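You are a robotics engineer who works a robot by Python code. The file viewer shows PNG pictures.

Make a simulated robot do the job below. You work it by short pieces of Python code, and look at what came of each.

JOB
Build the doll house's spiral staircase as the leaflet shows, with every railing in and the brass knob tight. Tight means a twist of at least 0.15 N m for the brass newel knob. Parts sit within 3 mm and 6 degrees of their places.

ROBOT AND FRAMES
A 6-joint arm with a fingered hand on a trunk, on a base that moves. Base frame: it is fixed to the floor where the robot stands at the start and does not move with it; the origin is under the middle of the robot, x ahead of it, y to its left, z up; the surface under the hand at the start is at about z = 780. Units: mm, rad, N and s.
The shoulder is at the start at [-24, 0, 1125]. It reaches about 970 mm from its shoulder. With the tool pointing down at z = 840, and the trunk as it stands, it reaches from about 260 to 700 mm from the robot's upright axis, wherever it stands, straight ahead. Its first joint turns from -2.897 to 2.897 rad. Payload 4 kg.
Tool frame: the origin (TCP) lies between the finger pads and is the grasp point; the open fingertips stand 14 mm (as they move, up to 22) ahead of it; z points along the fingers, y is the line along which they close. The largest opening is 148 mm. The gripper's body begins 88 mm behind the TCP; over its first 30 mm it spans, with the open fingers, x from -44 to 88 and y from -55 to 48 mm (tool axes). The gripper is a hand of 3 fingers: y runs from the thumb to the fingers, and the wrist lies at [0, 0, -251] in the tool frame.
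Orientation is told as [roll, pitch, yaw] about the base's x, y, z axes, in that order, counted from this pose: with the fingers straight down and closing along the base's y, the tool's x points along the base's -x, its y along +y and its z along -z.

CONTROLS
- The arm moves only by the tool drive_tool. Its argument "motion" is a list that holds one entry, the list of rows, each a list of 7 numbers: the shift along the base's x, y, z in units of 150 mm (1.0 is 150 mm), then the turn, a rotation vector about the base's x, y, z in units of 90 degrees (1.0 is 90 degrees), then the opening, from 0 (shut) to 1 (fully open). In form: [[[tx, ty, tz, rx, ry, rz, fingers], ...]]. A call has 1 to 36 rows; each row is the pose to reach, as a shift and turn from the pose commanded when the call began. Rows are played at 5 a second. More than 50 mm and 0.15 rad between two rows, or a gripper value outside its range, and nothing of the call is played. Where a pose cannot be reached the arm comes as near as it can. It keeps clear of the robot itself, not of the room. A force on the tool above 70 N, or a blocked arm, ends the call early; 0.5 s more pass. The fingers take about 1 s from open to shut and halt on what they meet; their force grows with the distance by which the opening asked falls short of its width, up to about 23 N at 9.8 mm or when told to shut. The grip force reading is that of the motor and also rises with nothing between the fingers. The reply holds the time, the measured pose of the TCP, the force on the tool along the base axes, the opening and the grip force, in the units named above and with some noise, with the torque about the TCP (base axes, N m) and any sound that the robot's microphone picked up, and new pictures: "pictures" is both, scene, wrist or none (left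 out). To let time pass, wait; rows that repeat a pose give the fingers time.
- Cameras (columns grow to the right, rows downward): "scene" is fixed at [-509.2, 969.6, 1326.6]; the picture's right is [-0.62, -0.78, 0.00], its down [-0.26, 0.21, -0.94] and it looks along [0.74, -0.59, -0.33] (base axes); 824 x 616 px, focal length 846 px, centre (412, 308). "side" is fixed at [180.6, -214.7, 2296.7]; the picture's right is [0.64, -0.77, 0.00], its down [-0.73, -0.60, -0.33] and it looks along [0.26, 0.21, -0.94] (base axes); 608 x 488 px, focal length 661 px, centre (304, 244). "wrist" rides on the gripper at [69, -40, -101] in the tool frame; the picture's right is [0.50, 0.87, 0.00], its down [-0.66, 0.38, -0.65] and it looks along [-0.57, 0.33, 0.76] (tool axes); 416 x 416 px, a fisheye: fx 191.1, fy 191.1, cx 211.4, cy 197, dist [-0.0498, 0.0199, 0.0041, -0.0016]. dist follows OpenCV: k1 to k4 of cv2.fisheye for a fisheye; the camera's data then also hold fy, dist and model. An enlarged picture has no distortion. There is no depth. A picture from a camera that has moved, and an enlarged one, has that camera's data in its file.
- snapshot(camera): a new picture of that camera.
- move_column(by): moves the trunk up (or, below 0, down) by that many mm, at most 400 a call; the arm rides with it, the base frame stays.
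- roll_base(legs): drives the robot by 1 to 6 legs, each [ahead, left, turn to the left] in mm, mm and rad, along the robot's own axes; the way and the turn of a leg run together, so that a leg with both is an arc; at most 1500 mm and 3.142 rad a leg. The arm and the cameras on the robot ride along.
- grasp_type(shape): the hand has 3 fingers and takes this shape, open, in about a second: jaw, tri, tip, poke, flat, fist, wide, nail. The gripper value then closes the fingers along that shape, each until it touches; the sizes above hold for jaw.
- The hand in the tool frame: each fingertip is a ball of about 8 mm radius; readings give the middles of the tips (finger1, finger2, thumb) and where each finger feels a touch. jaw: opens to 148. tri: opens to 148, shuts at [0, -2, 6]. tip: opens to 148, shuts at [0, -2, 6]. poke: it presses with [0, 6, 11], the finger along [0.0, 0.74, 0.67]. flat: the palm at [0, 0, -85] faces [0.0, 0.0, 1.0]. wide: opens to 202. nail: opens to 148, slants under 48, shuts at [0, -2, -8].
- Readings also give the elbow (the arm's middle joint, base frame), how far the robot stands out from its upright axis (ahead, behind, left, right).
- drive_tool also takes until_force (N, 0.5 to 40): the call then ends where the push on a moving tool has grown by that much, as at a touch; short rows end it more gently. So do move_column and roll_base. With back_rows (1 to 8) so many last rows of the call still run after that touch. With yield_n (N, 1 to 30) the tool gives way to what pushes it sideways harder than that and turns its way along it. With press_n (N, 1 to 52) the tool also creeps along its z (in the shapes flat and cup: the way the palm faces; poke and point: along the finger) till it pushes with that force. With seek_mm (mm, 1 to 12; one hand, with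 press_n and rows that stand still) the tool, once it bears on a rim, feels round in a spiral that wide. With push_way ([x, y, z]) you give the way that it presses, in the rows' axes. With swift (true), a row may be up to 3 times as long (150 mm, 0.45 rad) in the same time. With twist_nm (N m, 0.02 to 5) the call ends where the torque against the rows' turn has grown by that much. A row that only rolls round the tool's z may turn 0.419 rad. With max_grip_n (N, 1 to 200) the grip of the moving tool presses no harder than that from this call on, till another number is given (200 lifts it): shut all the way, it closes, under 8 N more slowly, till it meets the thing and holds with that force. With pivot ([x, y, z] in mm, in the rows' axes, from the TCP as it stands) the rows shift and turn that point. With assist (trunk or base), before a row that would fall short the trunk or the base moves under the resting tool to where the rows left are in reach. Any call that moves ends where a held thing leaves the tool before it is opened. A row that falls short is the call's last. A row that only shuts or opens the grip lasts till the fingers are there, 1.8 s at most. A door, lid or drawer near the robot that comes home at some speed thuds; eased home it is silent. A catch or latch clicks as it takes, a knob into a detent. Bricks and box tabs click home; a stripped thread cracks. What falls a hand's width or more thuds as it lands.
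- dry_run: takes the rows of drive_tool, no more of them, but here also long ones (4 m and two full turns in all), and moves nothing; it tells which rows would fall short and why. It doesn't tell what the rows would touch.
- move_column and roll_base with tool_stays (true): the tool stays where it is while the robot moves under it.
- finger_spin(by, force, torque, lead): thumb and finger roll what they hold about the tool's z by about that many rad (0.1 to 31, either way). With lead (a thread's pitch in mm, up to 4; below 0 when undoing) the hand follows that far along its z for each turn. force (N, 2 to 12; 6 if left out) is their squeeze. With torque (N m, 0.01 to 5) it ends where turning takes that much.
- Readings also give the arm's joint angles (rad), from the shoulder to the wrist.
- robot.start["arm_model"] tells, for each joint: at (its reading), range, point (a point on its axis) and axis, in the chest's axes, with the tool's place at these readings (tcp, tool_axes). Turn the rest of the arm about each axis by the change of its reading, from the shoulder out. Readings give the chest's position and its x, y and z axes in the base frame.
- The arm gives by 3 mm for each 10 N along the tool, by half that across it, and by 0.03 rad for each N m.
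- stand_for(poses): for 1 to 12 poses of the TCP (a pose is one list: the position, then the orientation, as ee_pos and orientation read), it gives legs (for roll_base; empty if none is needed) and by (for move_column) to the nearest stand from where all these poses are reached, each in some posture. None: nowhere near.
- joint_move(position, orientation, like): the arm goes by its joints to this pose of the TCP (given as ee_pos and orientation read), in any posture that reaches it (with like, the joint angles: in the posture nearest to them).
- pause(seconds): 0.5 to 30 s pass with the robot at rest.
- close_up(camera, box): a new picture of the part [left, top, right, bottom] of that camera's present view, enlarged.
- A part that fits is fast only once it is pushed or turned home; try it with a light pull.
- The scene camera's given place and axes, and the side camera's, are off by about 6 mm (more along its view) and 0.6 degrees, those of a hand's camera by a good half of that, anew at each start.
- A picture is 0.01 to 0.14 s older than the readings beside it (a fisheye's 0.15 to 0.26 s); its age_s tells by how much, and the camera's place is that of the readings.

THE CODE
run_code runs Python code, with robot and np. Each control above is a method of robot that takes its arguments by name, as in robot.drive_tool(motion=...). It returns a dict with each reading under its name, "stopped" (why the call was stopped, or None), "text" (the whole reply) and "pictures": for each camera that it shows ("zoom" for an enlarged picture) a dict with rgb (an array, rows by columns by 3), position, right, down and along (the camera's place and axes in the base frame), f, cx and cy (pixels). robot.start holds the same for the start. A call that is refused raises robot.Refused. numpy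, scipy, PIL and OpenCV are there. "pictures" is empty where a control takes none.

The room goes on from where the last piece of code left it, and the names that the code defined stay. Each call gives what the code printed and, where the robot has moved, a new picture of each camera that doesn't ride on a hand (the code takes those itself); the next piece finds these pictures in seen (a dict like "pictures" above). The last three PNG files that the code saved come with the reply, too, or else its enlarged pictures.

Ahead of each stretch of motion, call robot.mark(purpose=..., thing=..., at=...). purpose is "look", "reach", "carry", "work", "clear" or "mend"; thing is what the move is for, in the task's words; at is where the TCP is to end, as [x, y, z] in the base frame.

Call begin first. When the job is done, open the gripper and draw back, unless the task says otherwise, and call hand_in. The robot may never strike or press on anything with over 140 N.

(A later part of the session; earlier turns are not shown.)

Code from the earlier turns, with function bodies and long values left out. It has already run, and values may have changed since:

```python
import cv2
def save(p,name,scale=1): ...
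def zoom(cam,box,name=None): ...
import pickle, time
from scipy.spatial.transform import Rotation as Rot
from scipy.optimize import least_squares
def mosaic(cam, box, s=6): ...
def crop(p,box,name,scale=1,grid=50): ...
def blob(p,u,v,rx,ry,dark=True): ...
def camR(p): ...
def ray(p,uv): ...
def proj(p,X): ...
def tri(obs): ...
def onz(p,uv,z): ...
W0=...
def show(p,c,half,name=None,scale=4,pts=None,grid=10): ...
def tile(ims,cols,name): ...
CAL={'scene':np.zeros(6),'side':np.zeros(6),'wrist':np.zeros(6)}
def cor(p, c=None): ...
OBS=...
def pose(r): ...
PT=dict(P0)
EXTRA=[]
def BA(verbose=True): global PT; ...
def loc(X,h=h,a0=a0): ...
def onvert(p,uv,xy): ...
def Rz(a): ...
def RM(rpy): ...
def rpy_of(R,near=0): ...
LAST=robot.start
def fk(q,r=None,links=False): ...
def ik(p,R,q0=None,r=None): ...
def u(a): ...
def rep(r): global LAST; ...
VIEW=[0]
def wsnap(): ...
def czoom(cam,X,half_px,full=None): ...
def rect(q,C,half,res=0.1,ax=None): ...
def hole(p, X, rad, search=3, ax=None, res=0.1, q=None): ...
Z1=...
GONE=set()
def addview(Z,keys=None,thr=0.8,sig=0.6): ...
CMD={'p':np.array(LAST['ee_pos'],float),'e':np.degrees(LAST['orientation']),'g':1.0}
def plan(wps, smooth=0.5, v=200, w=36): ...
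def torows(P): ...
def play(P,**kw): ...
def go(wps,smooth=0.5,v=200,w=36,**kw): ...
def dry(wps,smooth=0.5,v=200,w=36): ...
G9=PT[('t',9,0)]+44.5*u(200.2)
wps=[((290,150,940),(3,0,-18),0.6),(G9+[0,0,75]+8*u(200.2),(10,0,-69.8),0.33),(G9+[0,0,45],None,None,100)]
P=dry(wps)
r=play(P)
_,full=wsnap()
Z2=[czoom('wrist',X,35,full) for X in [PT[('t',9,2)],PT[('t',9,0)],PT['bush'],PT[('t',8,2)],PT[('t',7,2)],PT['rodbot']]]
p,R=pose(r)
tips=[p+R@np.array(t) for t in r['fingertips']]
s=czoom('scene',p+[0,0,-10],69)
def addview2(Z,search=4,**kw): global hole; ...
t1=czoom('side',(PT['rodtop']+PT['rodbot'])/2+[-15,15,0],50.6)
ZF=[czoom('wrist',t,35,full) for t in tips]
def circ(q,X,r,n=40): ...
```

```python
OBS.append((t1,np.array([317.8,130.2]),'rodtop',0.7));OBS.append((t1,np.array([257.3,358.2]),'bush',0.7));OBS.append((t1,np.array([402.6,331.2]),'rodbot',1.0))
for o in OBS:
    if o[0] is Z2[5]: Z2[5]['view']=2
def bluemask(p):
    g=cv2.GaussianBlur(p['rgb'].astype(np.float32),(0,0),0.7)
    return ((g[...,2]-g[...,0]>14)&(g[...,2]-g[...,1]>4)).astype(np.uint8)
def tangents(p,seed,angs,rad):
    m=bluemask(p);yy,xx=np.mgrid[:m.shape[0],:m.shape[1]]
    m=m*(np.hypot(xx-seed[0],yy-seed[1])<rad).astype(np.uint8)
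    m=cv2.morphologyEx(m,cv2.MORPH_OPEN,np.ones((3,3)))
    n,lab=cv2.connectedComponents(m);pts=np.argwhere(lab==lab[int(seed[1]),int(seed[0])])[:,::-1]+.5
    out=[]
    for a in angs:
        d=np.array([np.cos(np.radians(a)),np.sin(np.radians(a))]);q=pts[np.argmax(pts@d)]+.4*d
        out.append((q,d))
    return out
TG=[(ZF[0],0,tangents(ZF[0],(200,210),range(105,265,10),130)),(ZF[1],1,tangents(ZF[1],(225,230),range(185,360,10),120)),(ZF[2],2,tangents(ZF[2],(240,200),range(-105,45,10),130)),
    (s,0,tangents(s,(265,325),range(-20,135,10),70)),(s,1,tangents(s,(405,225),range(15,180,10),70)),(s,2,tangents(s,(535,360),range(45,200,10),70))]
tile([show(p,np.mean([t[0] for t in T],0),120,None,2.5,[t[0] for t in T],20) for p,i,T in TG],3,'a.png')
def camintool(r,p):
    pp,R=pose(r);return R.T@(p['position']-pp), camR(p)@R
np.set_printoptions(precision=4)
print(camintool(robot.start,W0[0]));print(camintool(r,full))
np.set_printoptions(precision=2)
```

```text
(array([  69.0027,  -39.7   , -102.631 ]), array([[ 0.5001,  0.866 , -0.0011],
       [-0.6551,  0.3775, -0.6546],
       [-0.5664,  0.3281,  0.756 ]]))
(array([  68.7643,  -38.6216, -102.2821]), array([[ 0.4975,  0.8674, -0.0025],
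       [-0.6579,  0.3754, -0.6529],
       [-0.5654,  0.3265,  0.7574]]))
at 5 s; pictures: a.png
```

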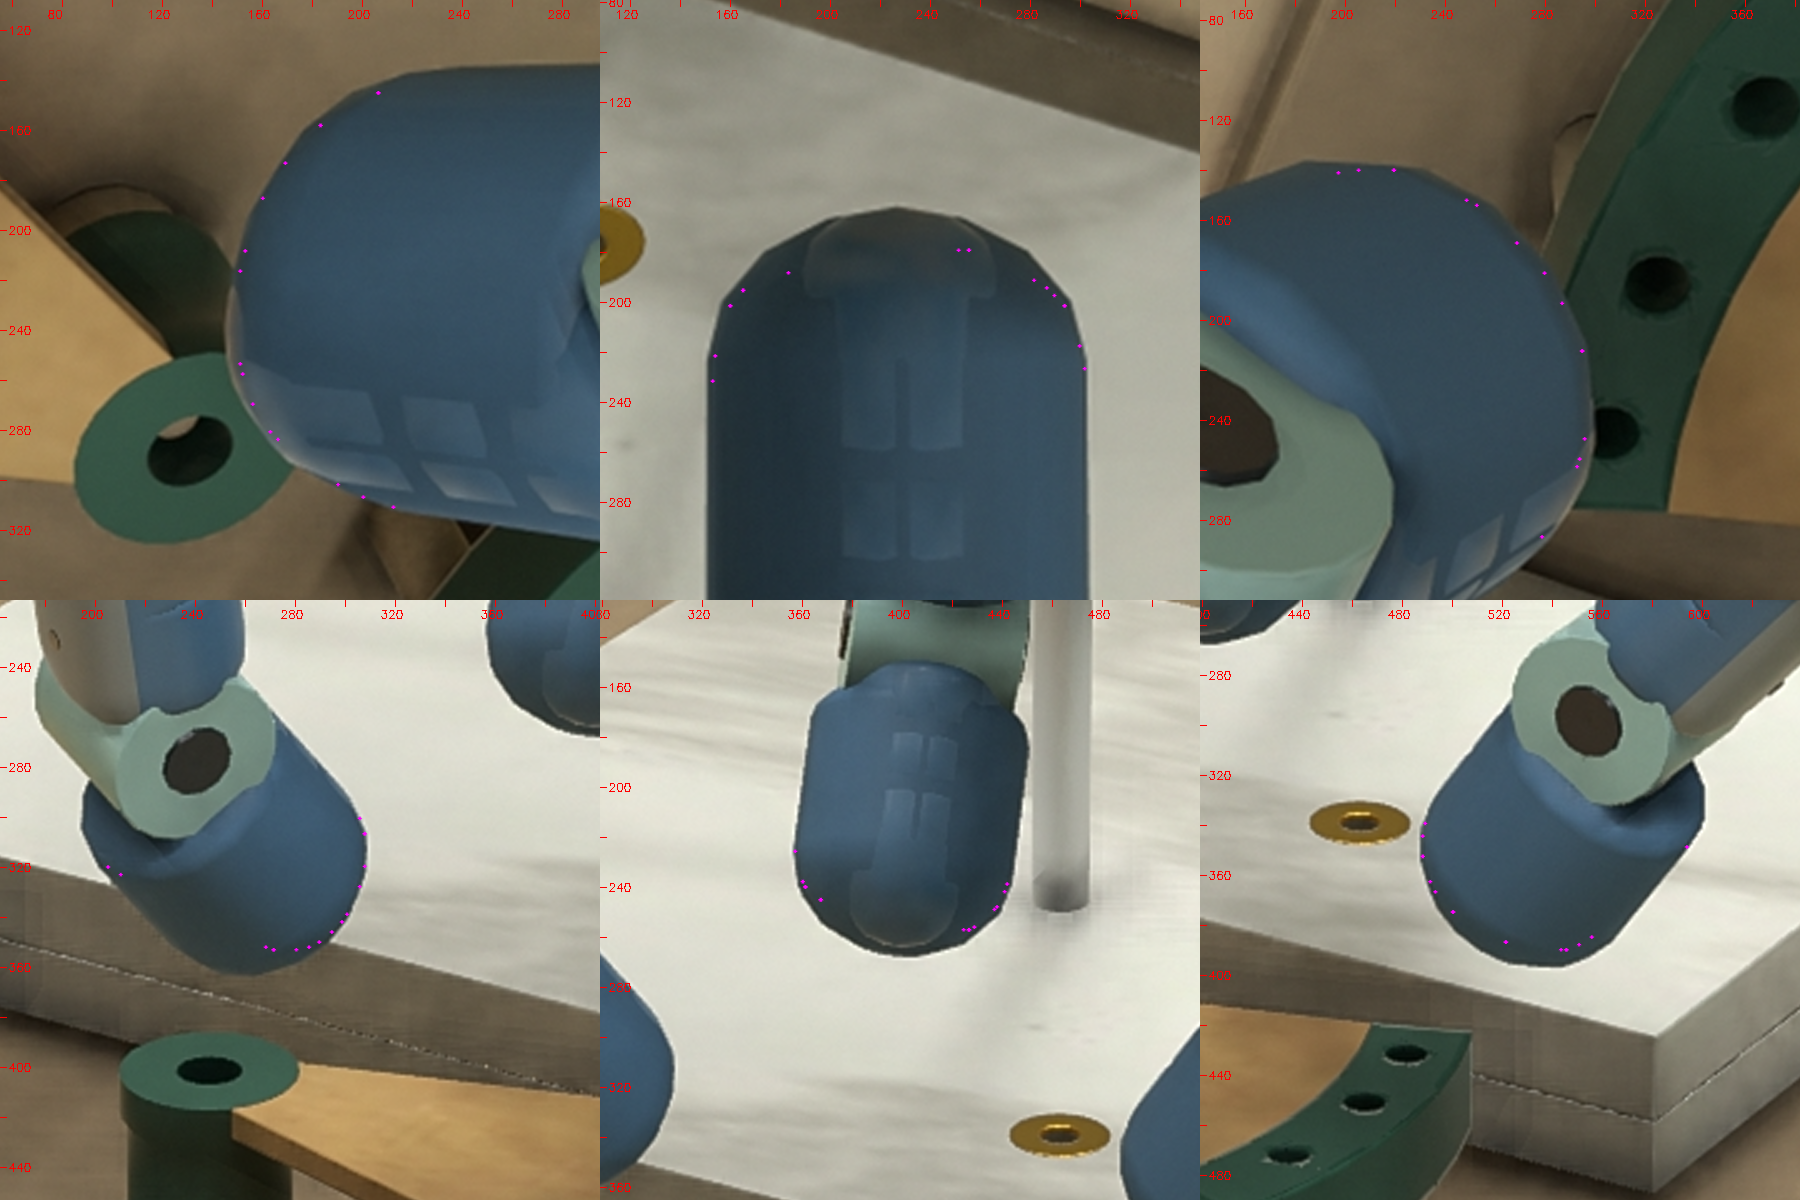

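```python
from scipy.ndimage import map_coordinates, gaussian_filter1d
def edgepts(p,seed,angs,r0,r1):
    out=[]
    for a in angs:
        d=np.array([np.cos(np.radians(a)),np.sin(np.radians(a))]);rr=np.arange(r0,r1,0.25)
        Q=np.array(seed)+rr[:,None]*d
        v=np.stack([map_coordinates(p['rgb'][...,c].astype(float),[Q[:,1]-.5,Q[:,0]-.5],order=1) for c in range(3)],1)
        g=np.linalg.norm(gaussian_filter1d(v,3,axis=0,order=1),axis=1)
        out.append(Q[np.argmax(g)])
    return np.array(out)
EG=[(ZF[0],0,edgepts(ZF[0],(225,222),[95,105,115,160,170,180,190,200,210,220,230,240,250,260,270,280,290,300],70,102)),
    (ZF[1],1,edgepts(ZF[1],(227,235),range(140,410,10),60,102)),
    (ZF[2],2,edgepts(ZF[2],(215,225),[-140,-130,-120,-110,-100,-90,-80,-70,-60,30,40,50,60,70],72,112)),
    (s,0,edgepts(s,(263,318),range(-50,170,10),35,58)),(s,1,edgepts(s,(403,222),range(-20,215,10),36,53)),(s,2,edgepts(s,(532,352),range(10,235,10),36,56))]
tile([show(p,np.mean(T,0),120,None,2.5,T,20) for p,i,T in EG],3,'a.png')
FA=np.radians([30,150,-90])
def tipmesh(c,i,slant,a,b,L=14):
    er=np.array([np.cos(FA[i]),np.sin(FA[i]),0]);et=np.array([-np.sin(FA[i]),np.cos(FA[i]),0]);ez=np.array([0,0,1.])
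    ax=np.cos(slant)*ez-np.sin(slant)*er;n=np.cos(slant)*er+np.sin(slant)*ez
    t=np.linspace(0,2*np.pi,48,endpoint=False);ring=np.cos(t)[:,None]*n+np.sin(t)[:,None]*et
    V=[c-L*ax+a*ring]+[c+b*np.sin(h)*ax+a*np.cos(h)*ring for h in np.linspace(0,np.pi/2,12)]
    return np.concatenate(V)
def sildist(q,V,E):
    uv=proj(q,V);hull=cv2.convexHull(uv.astype(np.float32),returnPoints=False)[:,0];Pn=uv[hull];D=np.roll(Pn,-1,0)-Pn
    l=np.linalg.norm(D,axis=1);ok=l>1e-6;N=np.c_[D[:,1],-D[:,0]][ok]/l[ok,None];Pn=Pn[ok]
    if np.mean(np.sum((Pn-uv.mean(0))*N,1))<0:N=-N
    return np.max(E@N.T-np.sum(Pn*N,1),axis=1)
CT=np.array([68.9,-39.5,-102.1]);al=np.arccos(0.7567)
CR=np.array([[0.5,0.8660254,0],[-0.8660254*np.cos(al),0.5*np.cos(al),-np.sin(al)],[-0.8660254*np.sin(al),0.5*np.sin(al),np.cos(al)]])
def toolpose(w):
    Rc=camR(w);U,_,Vt=np.linalg.svd(Rc);Rc=U@Vt;R=Rc.T@CR;return w['position']-R@CT,R
tp,tR=toolpose(full);print(tp,rpy_of(tR),CMD)
ft=np.array(r['fingertips'])
def fres(x):
    out=[]
    for p_,i,E in EG:
        er=np.array([np.cos(FA[i]),np.sin(FA[i]),0])
        c=ft[i]+x[0]*er+[x[5],x[6],x[1]]
        V=tipmesh(c,i,x[2],x[3],x[4])@tR.T+tp
        q=cor(p_);out.append(sildist(q,V,E)*np.dot(tp+tR@c-q['position'],q['along'])/q['f'])
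    return np.concatenate(out)
sf=least_squares(fres,[2,-2,0.5,10.3,8,0,0],loss='soft_l1',f_scale=0.2,diff_step=None,x_scale=[1,1,.1,1,1,1,1]);print(sf.x,np.degrees(sf.x[2]),np.median(np.abs(sf.fun)));print(sf.fun)
```

```text
[301.17 302.77 856.83] [  9.95   0.27 -69.58] {'p': array([299.83, 303.54, 857.5 ]), 'e': array([ 10. ,   0. , -69.8]), 'g': np.float64(0.33)}
[ 2.34 -2.72  0.48 10.29  8.61  1.81  0.78] 27.677187983675474 0.3161169337001074
[-0.38 -0.08 -0.18  0.48  0.33  0.14  0.91  0.1   0.04  0.09  0.31  0.3   0.42  0.22  0.15  0.18  0.42  0.9  -0.43 -0.42 -0.37 -0.34 -0.32 -0.31 -0.42 -0.33
 -0.39 -0.33 -0.38 -0.19 -0.3  -0.02 -0.14  0.07  0.03  0.23  0.3   0.5   0.51  0.65  0.64  0.58  0.52  0.48  0.43 -0.49 -0.27 -0.14  0.01 -0.54 -0.82 -0.76
 -1.06 -1.08 -0.37 -0.2  -0.05  0.16  0.2  -0.58  0.06  0.44  0.57  0.57  0.39  0.29  0.21  0.33  0.34  0.29  0.27  0.28  0.23  0.41  2.26  2.17 -0.2  -0.32
 -0.35 -0.07  0.47 -0.2  -0.15 -0.08 -0.09 -0.06 -0.03  0.02 -0.18  0.01 -0.05  0.01  0.14  0.05  0.13  0.09  0.07  0.2   0.13  0.15  0.06  0.22  0.21  0.22
  0.27 -0.03  0.13  0.3   0.4   0.45  0.02 -0.33 -0.82 -1.23 -1.35 -1.62 -1.71 -1.83 -1.87 -1.78 -1.88 -1.77 -1.53 -1.22 -1.05 -0.65 -0.41 -0.32]
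at 5 s; pictures: a.png
```

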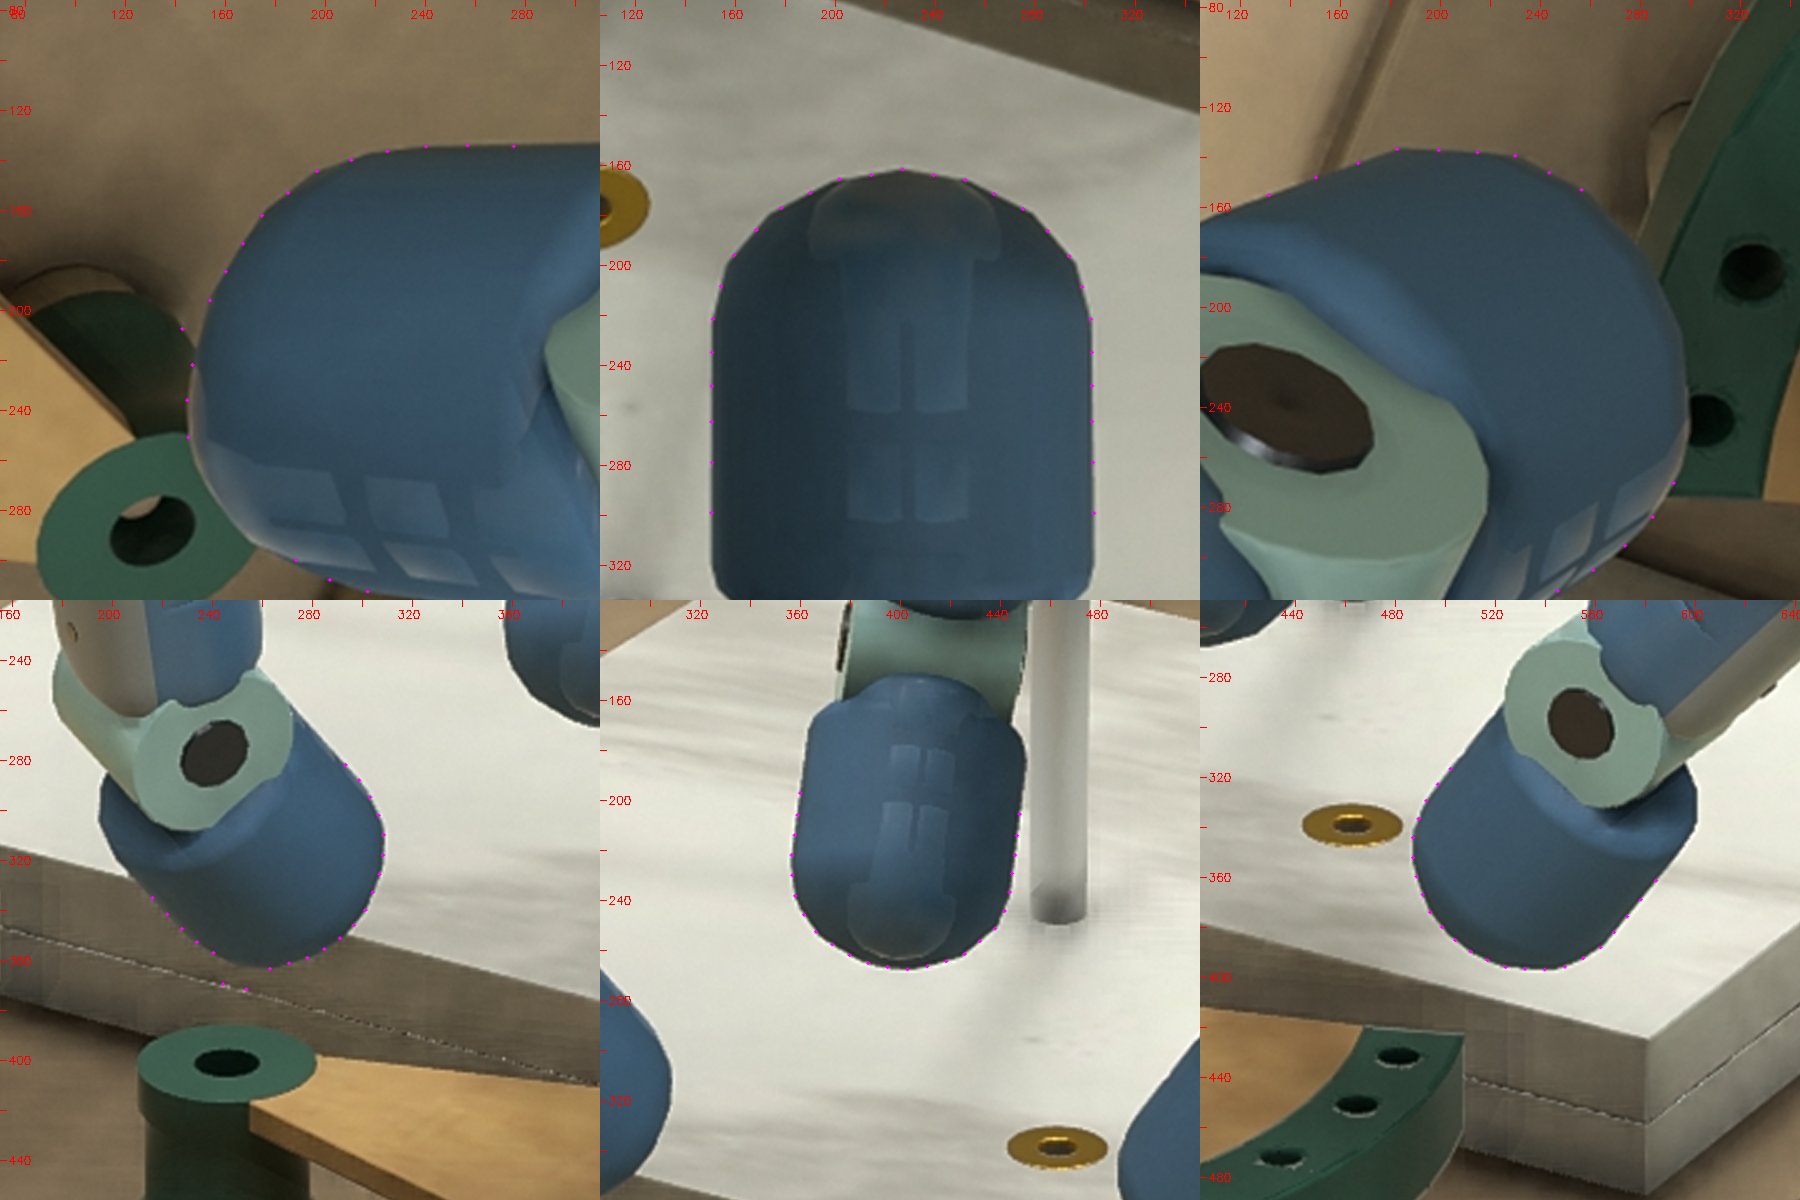

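```python
def fres(x):
    out=[]
    for p_,i,E in EG:
        c=x[3+3*i:6+3*i]
        V=tipmesh(c,i,x[0],x[1],x[2])@tR.T+tp
        q=cor(p_);out.append(sildist(q,V,E)*np.dot(tp+tR@c-q['position'],q['along'])/q['f'])
    return np.concatenate(out)
sf=least_squares(fres,np.r_[0.5,10.3,8,(ft+[0,0,-2]).ravel()],loss='soft_l1',f_scale=0.2);print(sf.x[:3],np.degrees(sf.x[0]),np.median(np.abs(sf.fun)))
C=sf.x[3:].reshape(3,3);print(C);print(C-ft);print(C.mean(0))
for i in range(3):
    V=tipmesh(C[i],i,*sf.x[:3]);er=np.array([np.cos(FA[i]),np.sin(FA[i]),0]);print('innermost',V[np.argmin(V@er)],(V@er).min(),'lowest',V[np.argmax(V[:,2])])
```

```text
[ 0.48 10.36  8.73] 27.766703101319166 0.12185311685619674
[[ 32.03  18.02   3.45]
 [-28.36  17.68   3.38]
 [  1.68 -34.76   1.84]]
[[ 4.03  1.62 -2.85]
 [-0.16  2.28 -2.82]
 [ 1.18 -2.66 -4.36]]
[1.78 0.31 2.89]
innermost [23.34 13.    2.27] 26.713482669744327 lowest [33.36 18.78 12.56]
innermost [-19.67  12.67   2.2 ] 23.366860931378532 lowest [-29.69  18.45  12.49]
innermost [  1.68 -24.72   0.66] 24.72326442970413 lowest [  1.68 -36.29  10.95]
at 5 s; pictures: none, as the robot has not moved
```

```python
FING=[(EG,tp,tR,ft,2)]
FP=np.array([2.3,-2.7,0.48,10.3,8.6])
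VS=np.array([.35,.35,.35,.08,.08,.08])
def BA(verbose=True):
    global PT,FP,VX
    keys=[k for k in PT if any(o[2]==k for o in OBS)]; idx={k:i for i,k in enumerate(keys)}
    cams=['scene','side','wrist']
    views=sorted({o[0]['view'] for o in OBS if 'view' in o[0]}); vi={v:i for i,v in enumerate(views)}
    groups={}
    for o in OBS: groups.setdefault(id(o[0]),[]).append(o)
    groups=[(g[0][0],[idx[o[2]] for o in g],np.array([o[1] for o in g]),np.array([o[3] for o in g])[:,None]) for g in groups.values()]
    nk=len(keys);nv=len(views)
    x0=np.r_[np.concatenate([CAL[c] for c in cams]),np.concatenate([PT[k] for k in keys]),np.zeros(6*nv),FP,np.zeros(9)]
    cache={}
    def res(x,det=False):
        C={c:x[6*i:6*i+6] for i,c in enumerate(cams)}
        X=x[18:18+3*nk].reshape(-1,3); V=x[18+3*nk:18+3*nk+6*nv].reshape(-1,6); f=x[-14:-9];fo=x[-9:].reshape(3,3); out=[]
        for p,ii,UV,sg in groups:
            c=C[p['cam']]
            if 'view' in p: c=c+V[vi[p['view']]]
            kk=(id(p),c.tobytes())
            if kk not in cache: cache[kk]=cor(p,c)
            e=proj(cache[kk],X[ii])-UV
            if det and np.abs(e/sg).max()>1.5: print(p['cam'],p.get('view'),len(ii),np.sqrt((e**2).mean()).round(2),np.abs(e).max().round(2))
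            out.append((e/sg).ravel())
        kk=(x[:6].tobytes(),x[12:18].tobytes(),x[-14:].tobytes(),V[vi[2]].tobytes())
        if kk not in cache:
            o=[]
            for EG_,tp_,tR_,ft_,v in FING:
                # the hand moves with the view's own error
                w=EG_[0][0];w0=cor(w,np.zeros(6));w1=cor(w,V[vi[v]]);tp2,tR2=toolpose(w1)
                for p_,i,E in EG_:
                    er=np.array([np.cos(FA[i]),np.sin(FA[i]),0]);c=ft_[i]+f[0]*er+[0,0,f[1]]+fo[i]
                    q=cor(p_,C[p_['cam']]+(V[vi[v]] if p_['cam']=='wrist' else 0))
                    o.append(sildist(q,tipmesh(c,i,*f[2:])@tR2.T+tp2,E)*np.dot(tp2-q['position'],q['along'])/q['f']/0.4)
            cache[kk]=np.concatenate(o)
        out.append(cache[kk]);out.append(fo.ravel()/0.35)
        out.append([(f[1]+1.5)/2.0])
        if det: print('finger res',np.median(np.abs(cache[kk]))*.4,'FP',f,'fo',fo.ravel())
        out.append(C['scene']/[4,4,8,.4,.4,.4]);out.append(C['side']/[4,4,8,.4,.4,.4]);out.append(C['wrist']/[2.5,2.5,4,.25,.25,.25])
        out.append((V/VS).ravel())
        zt=np.array([X[idx[k]][2] for k in keys if k[0]=='t']); out.append((zt-zt.mean())/0.1)
        out.append((X[idx['rodtop']]-X[idx['rodbot']])[:2]/0.3)
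        out.append([(X[idx['bush']][2]-X[idx['rodbot']][2]-0.1)/0.3])
        for g in EXTRA: out.append(g(lambda k:X[idx[k]]))
        return np.concatenate(out)
    s_=least_squares(res,x0,loss='soft_l1',f_scale=1.5,max_nfev=25)
    for i,c in enumerate(cams): CAL[c]=s_.x[6*i:6*i+6]
    for k in keys: PT[k]=s_.x[18+3*idx[k]:21+3*idx[k]]
    FP=s_.x[-14:-9];VX=dict(zip(views,s_.x[18+3*nk:18+3*nk+6*nv].reshape(-1,6)))
    if verbose:
        res(s_.x,True); print(CAL,s_.cost)
        cov=np.linalg.pinv(s_.jac.T@s_.jac); sd_=np.sqrt(np.diag(cov))
        for k in ['rodtop','rodbot','bush',('t',9,0)]: print(k,PT[k],sd_[18+3*idx[k]:21+3*idx[k]])
        print('views',np.array(list(VX.values())))
t0=time.time();BA();print(time.time()-t0)
```

```text
finger res 0.11606029029806741 FP [ 2.67 -0.82  0.48 10.32  8.68] fo [ 0.17 -0.13  0.32  0.85  0.48  0.25 -0.26 -0.13 -1.14]
{'scene': array([ 3.05,  0.55, -0.46, -0.33, -0.35, -0.03]), 'side': array([ 0.26,  1.94,  2.91,  0.01, -0.01,  0.06]), 'wrist': array([-3.92, -0.25,  5.95,  0.17, -0.34,  0.12])} 53.031204151947364
rodtop [ 393.02  208.33 1046.44] [0.42 0.39 1.6 ]
rodbot [393.14 208.32 808.03] [0.46 0.38 1.64]
bush [349.41 244.68 808.12] [0.46 0.37 1.64]
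('t', 9, 0) [342.78 316.47 815.05] [0.51 0.43 1.63]
views [[ 0.01  0.02  0.44  0.04 -0.08 -0.01]
 [-0.13 -0.37 -0.67  0.01  0.03  0.01]
 [ 0.44  0.06 -0.07  0.01  0.05 -0.03]]
9.705687284469604
at 5 s; pictures: none, as the robot has not moved
```

```python
def tipV(i,r_,slant=None):
    er=np.array([np.cos(FA[i]),np.sin(FA[i]),0])
    sl=0.48+(32.3-r_)*0.008 if slant is None else slant
    return tipmesh((r_+2.67)*er+[0,0,5.4],i,sl,10.32,8.68)
def graspfit(lean):
    R=RM([lean,0,90])
    n=np.array([-0.287,0.958,0])
    def parts(x):
        o=[]
        for i in range(3):
            V=tipV(i,x[2])@R.T+[x[0],0,x[1]]
            if i==2: d=V[:,0]-62
            else:
                sg=np.sign(V[:,1].mean());d=(V*[1,sg,1]-[6.2,5.8,0])@n
            w=np.exp(-(d-d.min())/0.15);o.append((d.min(),w@V/w.sum(),V[:,2].min()))
        return o
    s_=least_squares(lambda x:(lambda o:[o[0][0],o[2][0],o[0][1][2]+1.7])(parts(x)),[44,0,25],diff_step=1e-3)
    print(lean,s_.x,parts(s_.x));return s_.x
for l in (8,9,10,12): graspfit(l)
```

```text
8 [45.38  0.54 24.67] [(np.float64(2.699283646641268e-10), array([ 33.91, -14.26,  -1.7 ]), np.float64(-11.967554962243403)), (np.float64(2.6993139157618113e-10), array([33.91, 14.26, -1.7 ]), np.float64(-11.967554962243405)), (np.float64(2.77950107374636e-10), array([62.15,  0.  , -7.17]), np.float64(-17.96550858745718))]
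9 [45.48  0.3  24.69] [(np.float64(2.3723955617116965e-10), array([ 33.97, -14.28,  -1.7 ]), np.float64(-11.948985522620807)), (np.float64(2.372410696271968e-10), array([33.97, 14.28, -1.7 ]), np.float64(-11.948985522620807)), (np.float64(2.433324652884039e-10), array([62.14, -0.  , -7.86]), np.float64(-18.687367380982568))]
10 [45.6   0.05 24.72] [(np.float64(2.0380613454826394e-10), array([ 34.04, -14.29,  -1.7 ]), np.float64(-11.929607318813552)), (np.float64(2.0380560874663947e-10), array([34.04, 14.29, -1.7 ]), np.float64(-11.92960731881355)), (np.float64(2.0818902157770935e-10), array([62.13, -0.  , -8.56]), np.float64(-19.42723860217976))]
12 [45.86 -0.44 24.78] [(np.float64(1.295152218911488e-10), array([ 34.21, -14.35,  -1.7 ]), np.float64(-11.900732933249653)), (np.float64(1.2951469608952433e-10), array([34.21, 14.35, -1.7 ]), np.float64(-11.900732933249657)), (np.float64(1.3151435496183694e-10), array([62.14, -0.  , -9.95]), np.float64(-20.901535228830713))]
at 5 s; pictures: none, as the robot has not moved
```

```python
BIAS=np.zeros(6);LOG=[]
def meas(update=True):
    global BIAS,FULL
    _,FULL=wsnap();tp,tR=toolpose(FULL);e=rpy_of(tR,CMD['e'][2]);p,R=pose(LAST)
    d=np.r_[tp-CMD['p'],e-CMD['e']];d2=np.r_[p-CMD['p'],rpy_of(R,CMD['e'][2])-CMD['e']]
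    LOG.append((CMD['p'].copy(),CMD['e'].copy(),d,d2));print('  cam-cmd',d,' ee-cmd',d2)
    if update: BIAS=d
    return tp,tR
meas()
PHI0=200.2;LEAN=8
def tgrasp(k,dz=0.9): return PT[('t',k,0)]+45.4*u(PHI0)+[0,0,dz],np.array([LEAN,0,PHI0-270])
g,e=tgrasp(9)
r=go([(g-BIAS[:3]+[0,0,10],e-BIAS[3:],0.31,80),(g-BIAS[:3],None,None,40)])
tp,tR=meas();print(tp-g,r['fingertips'])
s=czoom('scene',tp+[0,0,-5],69); show(s,(412,308),(412,308),'c.png',1.6,None,20)
save(FULL,'a.png',2.5)
```

```text
cam-cmd [ 1.34 -0.77 -0.67 -0.05  0.27  0.22]  ee-cmd [ 0.57 -1.04 -0.9  -0.15  0.11  0.36]
t 6.6 stop None p [299.5 301.2 815.5] rpy [  7.96  -0.46 -70.07] F [-0.4, 0.6, 0.8] T [0.06, -0.04, -0.02] w 45.4 gf 0.1
  err [ 0.67 -0.36 -1.12] [-0.09 -0.19 -0.05] q [-0.785, 0.347, 0.0, 2.108, -0.447, 0.466, 0.812]
  cam-cmd [-0.31 -1.05 -0.61 -0.18 -0.17  0.01]  ee-cmd [ 0.67 -0.36 -1.12 -0.09 -0.19 -0.05]
[-1.65 -0.28  0.06] [[26.1, 15.7, 6.7], [-27.1, 15.7, 5.3], [-0.7, -30.6, 5.7]]
at 7 s; pictures: scene, side, c.png, a.png
```

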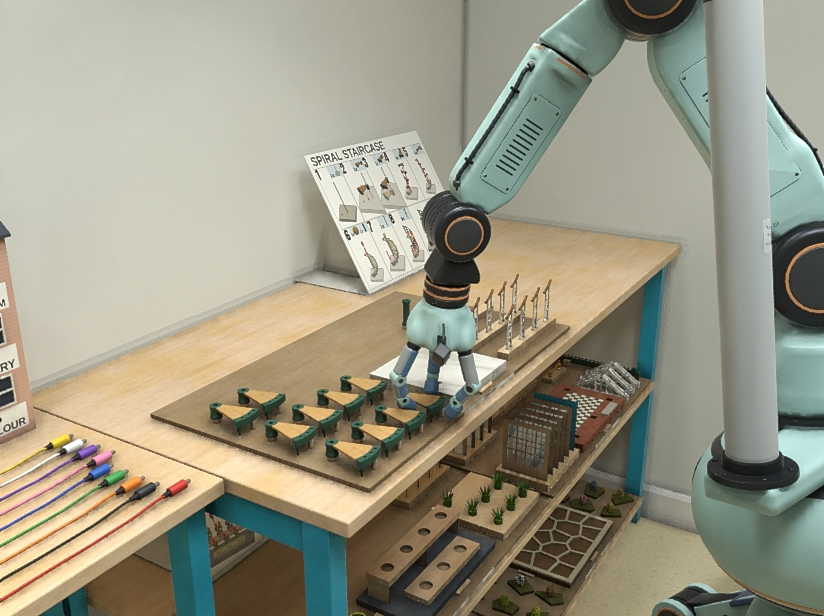

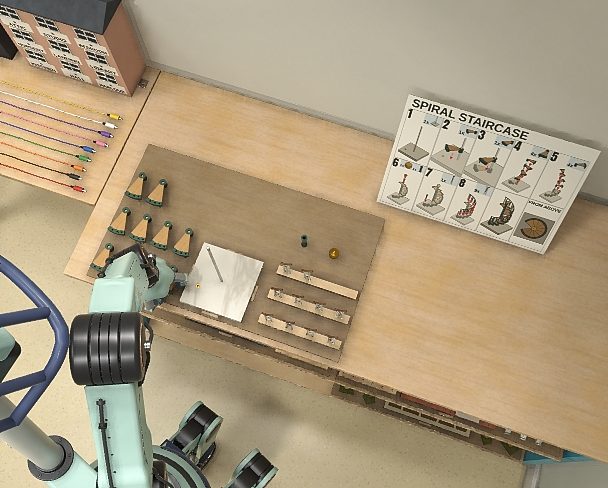

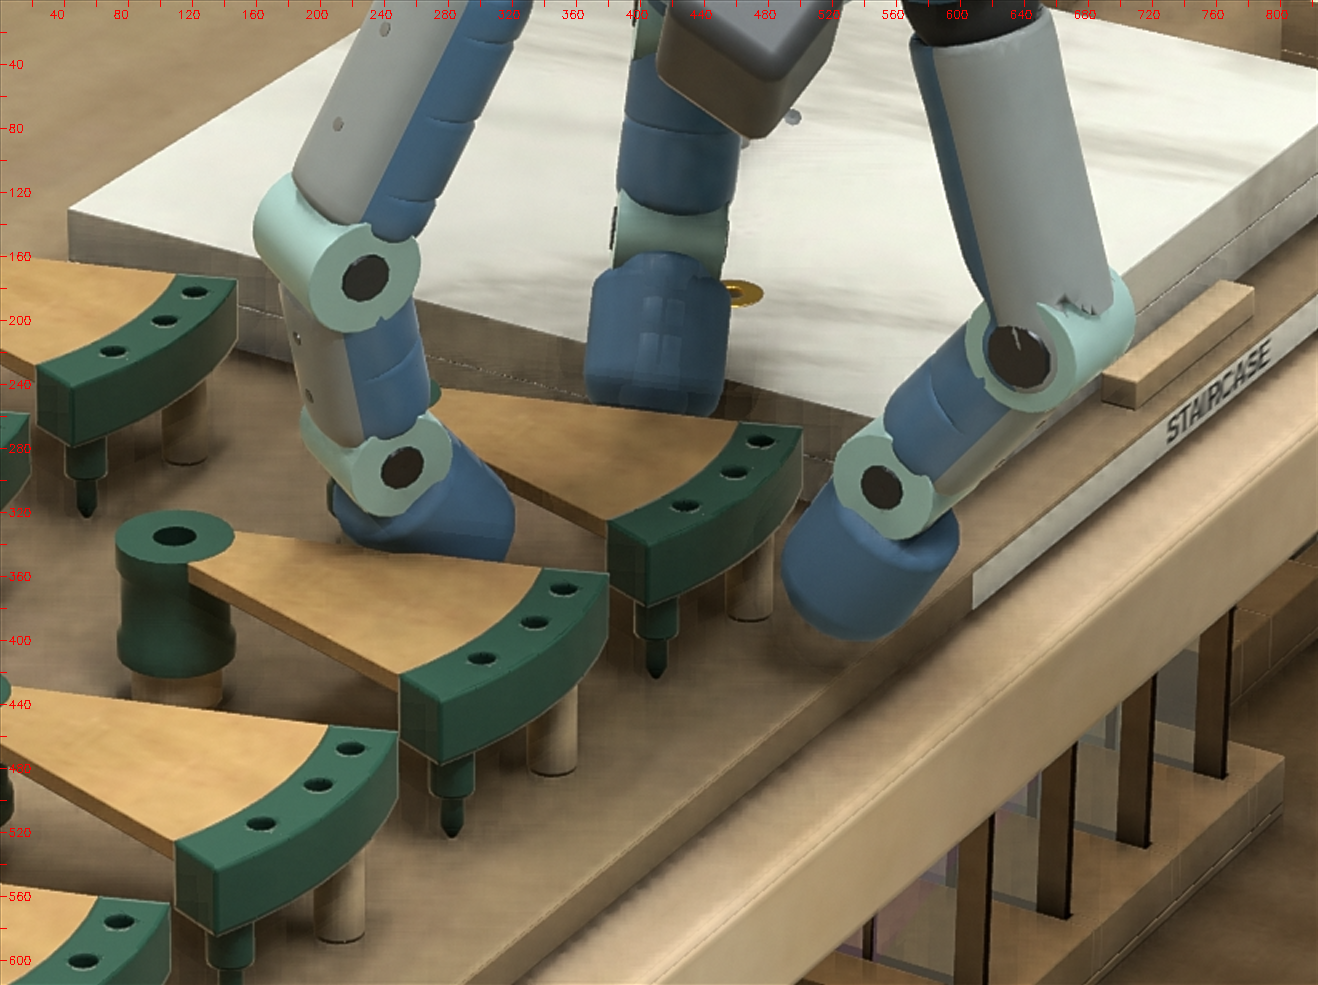

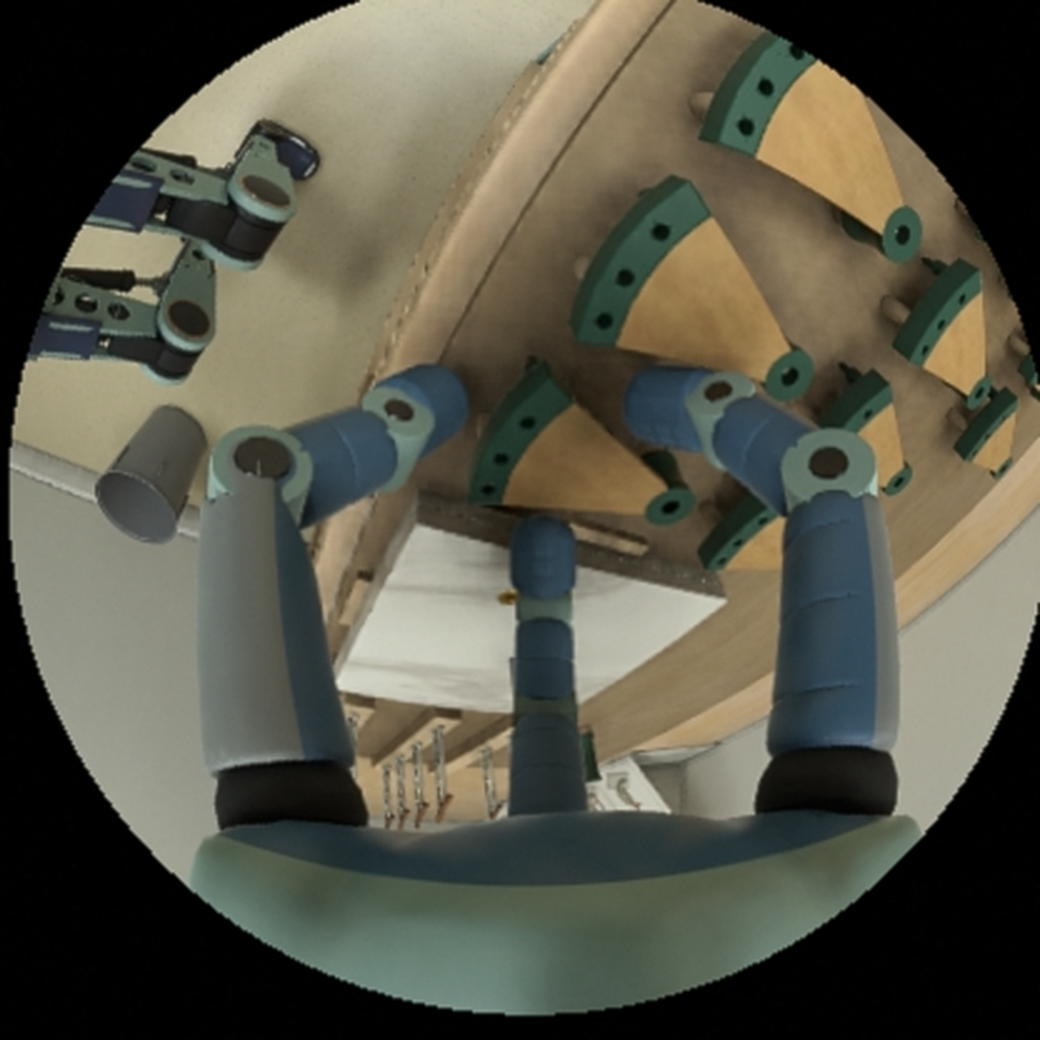

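```python
def nomtips(r_): return np.array([[r_*np.cos(a),r_*np.sin(a),6.1] for a in FA])
FING[0]=(FING[0][0],FING[0][1],FING[0][2],nomtips(32.35),2)
Z3=[czoom('wrist',X,35,FULL) for X in [PT[('t',9,2)],PT[('t',9,0)],PT[('t',8,2)],PT[('t',8,0)],PT[('t',7,0)],PT[('t',3,2)]]]
addview2(Z3,keys=[('t',9,0),('t',9,1),('t',9,2),('t',9,3),('t',8,0),('t',8,1),('t',8,2),('t',8,3),('t',7,0),('t',3,0),('t',3,1),('t',3,2),('t',3,3)],thr=0.7,search=3)
VS=np.array([.5,.5,.5,.12,.12,.12])
BA()
tp,tR=toolpose(cor(Z3[0],VX[3]));print('true tool',tp,rpy_of(tR),'ee',LAST['ee_pos'],'cam',toolpose(Z3[0])[0],'cmd',CMD,'goal',tgrasp(9))
tile([show(z,(208,208),208,None,1.5,[proj(cor(z,CAL['wrist']+VX[3]),X) for X in PT.values()],20) for z in Z3],3,'b.png')
```

```text
added 6
finger res 0.11311936090809366 FP [ 2.51 -0.85  0.48 10.33  8.71] fo [ 0.19  0.19  0.33  0.29 -0.02  0.23 -0.09  0.01 -1.09]
{'scene': array([ 5.35,  0.74, -2.07, -0.33, -0.47, -0.07]), 'side': array([ 1.19,  1.43,  1.64,  0.01, -0.05, -0.05]), 'wrist': array([-4.12,  0.01,  5.84,  0.15, -0.25,  0.07])} 52.117221062244205
rodtop [ 392.85  208.6  1046.55] [0.44 0.46 1.62]
rodbot [392.95 208.6  807.91] [0.47 0.45 1.69]
bush [349.09 244.92 808.  ] [0.47 0.43 1.69]
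('t', 9, 0) [342.29 316.77 814.95] [0.52 0.5  1.68]
views [[ 0.08 -0.06  0.47  0.07 -0.07 -0.03]
 [-0.17 -0.63 -0.85  0.02  0.03 -0.02]
 [ 0.33 -0.48 -0.43  0.06  0.04 -0.07]
 [ 0.36  0.95  0.36 -0.04 -0.01  0.1 ]]
true tool [299.47 300.11 816.53] [  7.94  -0.44 -70.09] ee [299.5, 301.2, 815.5] cam [298.52 300.51 816.01] cmd {'p': array([298.83, 301.56, 816.62]), 'e': array([  8.05,  -0.27, -70.02]), 'g': np.float64(0.3099999999999999)} goal (array([299.68, 301.1 , 815.85]), array([  8. ,   0. , -69.8]))
at 7 s; pictures: b.png
```

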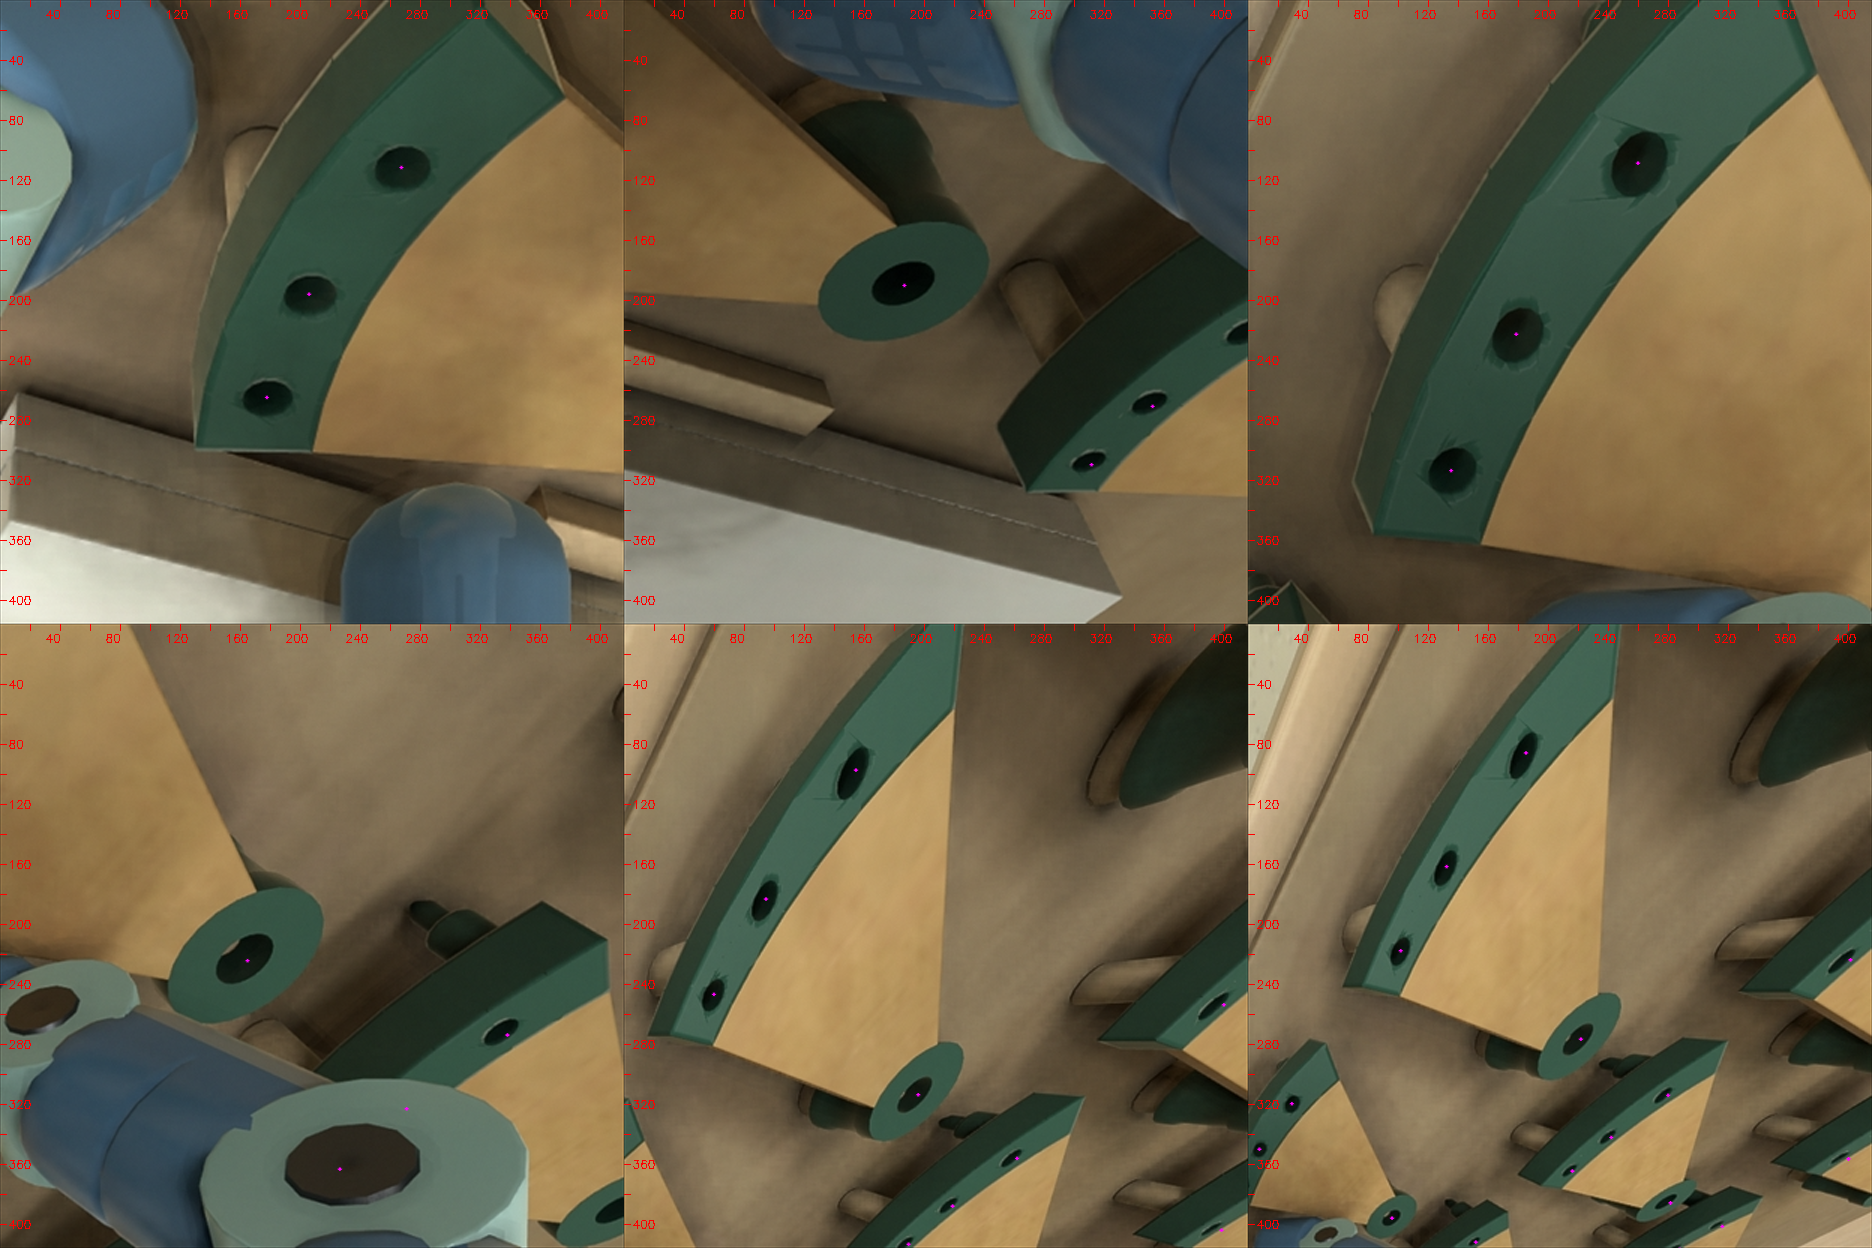

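```python
ims=[]
for z,key in [(Z3[1],('t',9,0)),(Z3[3],('t',8,0)),(Z3[0],('t',9,1)),(Z3[0],('t',9,3)),(Z3[4],('t',7,0)),(Z3[4],('t',7,2)),(Z3[5],('t',3,2)),(Z3[5],('t',3,0))]:
    h=hole(z,PT[key],3.1 if key[2]==0 else 1.7,3);print(key,None if h is None else (h[1]-PT[key],h[2]),z['f'],z['cx'],z['cy'])
    ims.append(rect(cor(z),PT[key],10,0.05)[0])
tile(ims,4,'a.png')
print([(o[2],o[1]) for o in OBS if o[0].get('view')==3])
```

```text
('t', 9, 0) (array([-2.  ,  0.65,  0.  ]), np.float32(0.99074835)) 976.0 -114.6 156.8
('t', 8, 0) (array([-2.12,  0.03,  0.  ]), np.float32(0.9828095)) 659.7 -257.1 408.7
('t', 9, 1) (array([-1.25,  0.6 ,  0.  ]), np.float32(0.9049924)) 1092.8 268.6 272.3
('t', 9, 3) (array([-1.28,  0.71,  0.  ]), np.float32(0.91643137)) 1092.8 268.6 272.3
('t', 7, 0) (array([-2.08, -0.8 ,  0.  ]), np.float32(0.97674936)) 240.9 -100.7 516.4
('t', 7, 2) (array([-1.21, -0.24,  0.  ]), np.float32(0.9060089)) 240.9 -100.7 516.4
('t', 3, 2) None 212.5 -39.9 455.5
('t', 3, 0) None 212.5 -39.9 455.5
[(('t', 9, 1), array([267.86, 111.79])), (('t', 9, 2), array([206.04, 196.35])), (('t', 9, 3), array([178.04, 265.09])), (('t', 8, 1), array([259.81, 108.73])), (('t', 8, 2), array([178.84, 222.86])), (('t', 8, 3), array([135.48, 313.38]))]
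at 7 s; pictures: a.png
```

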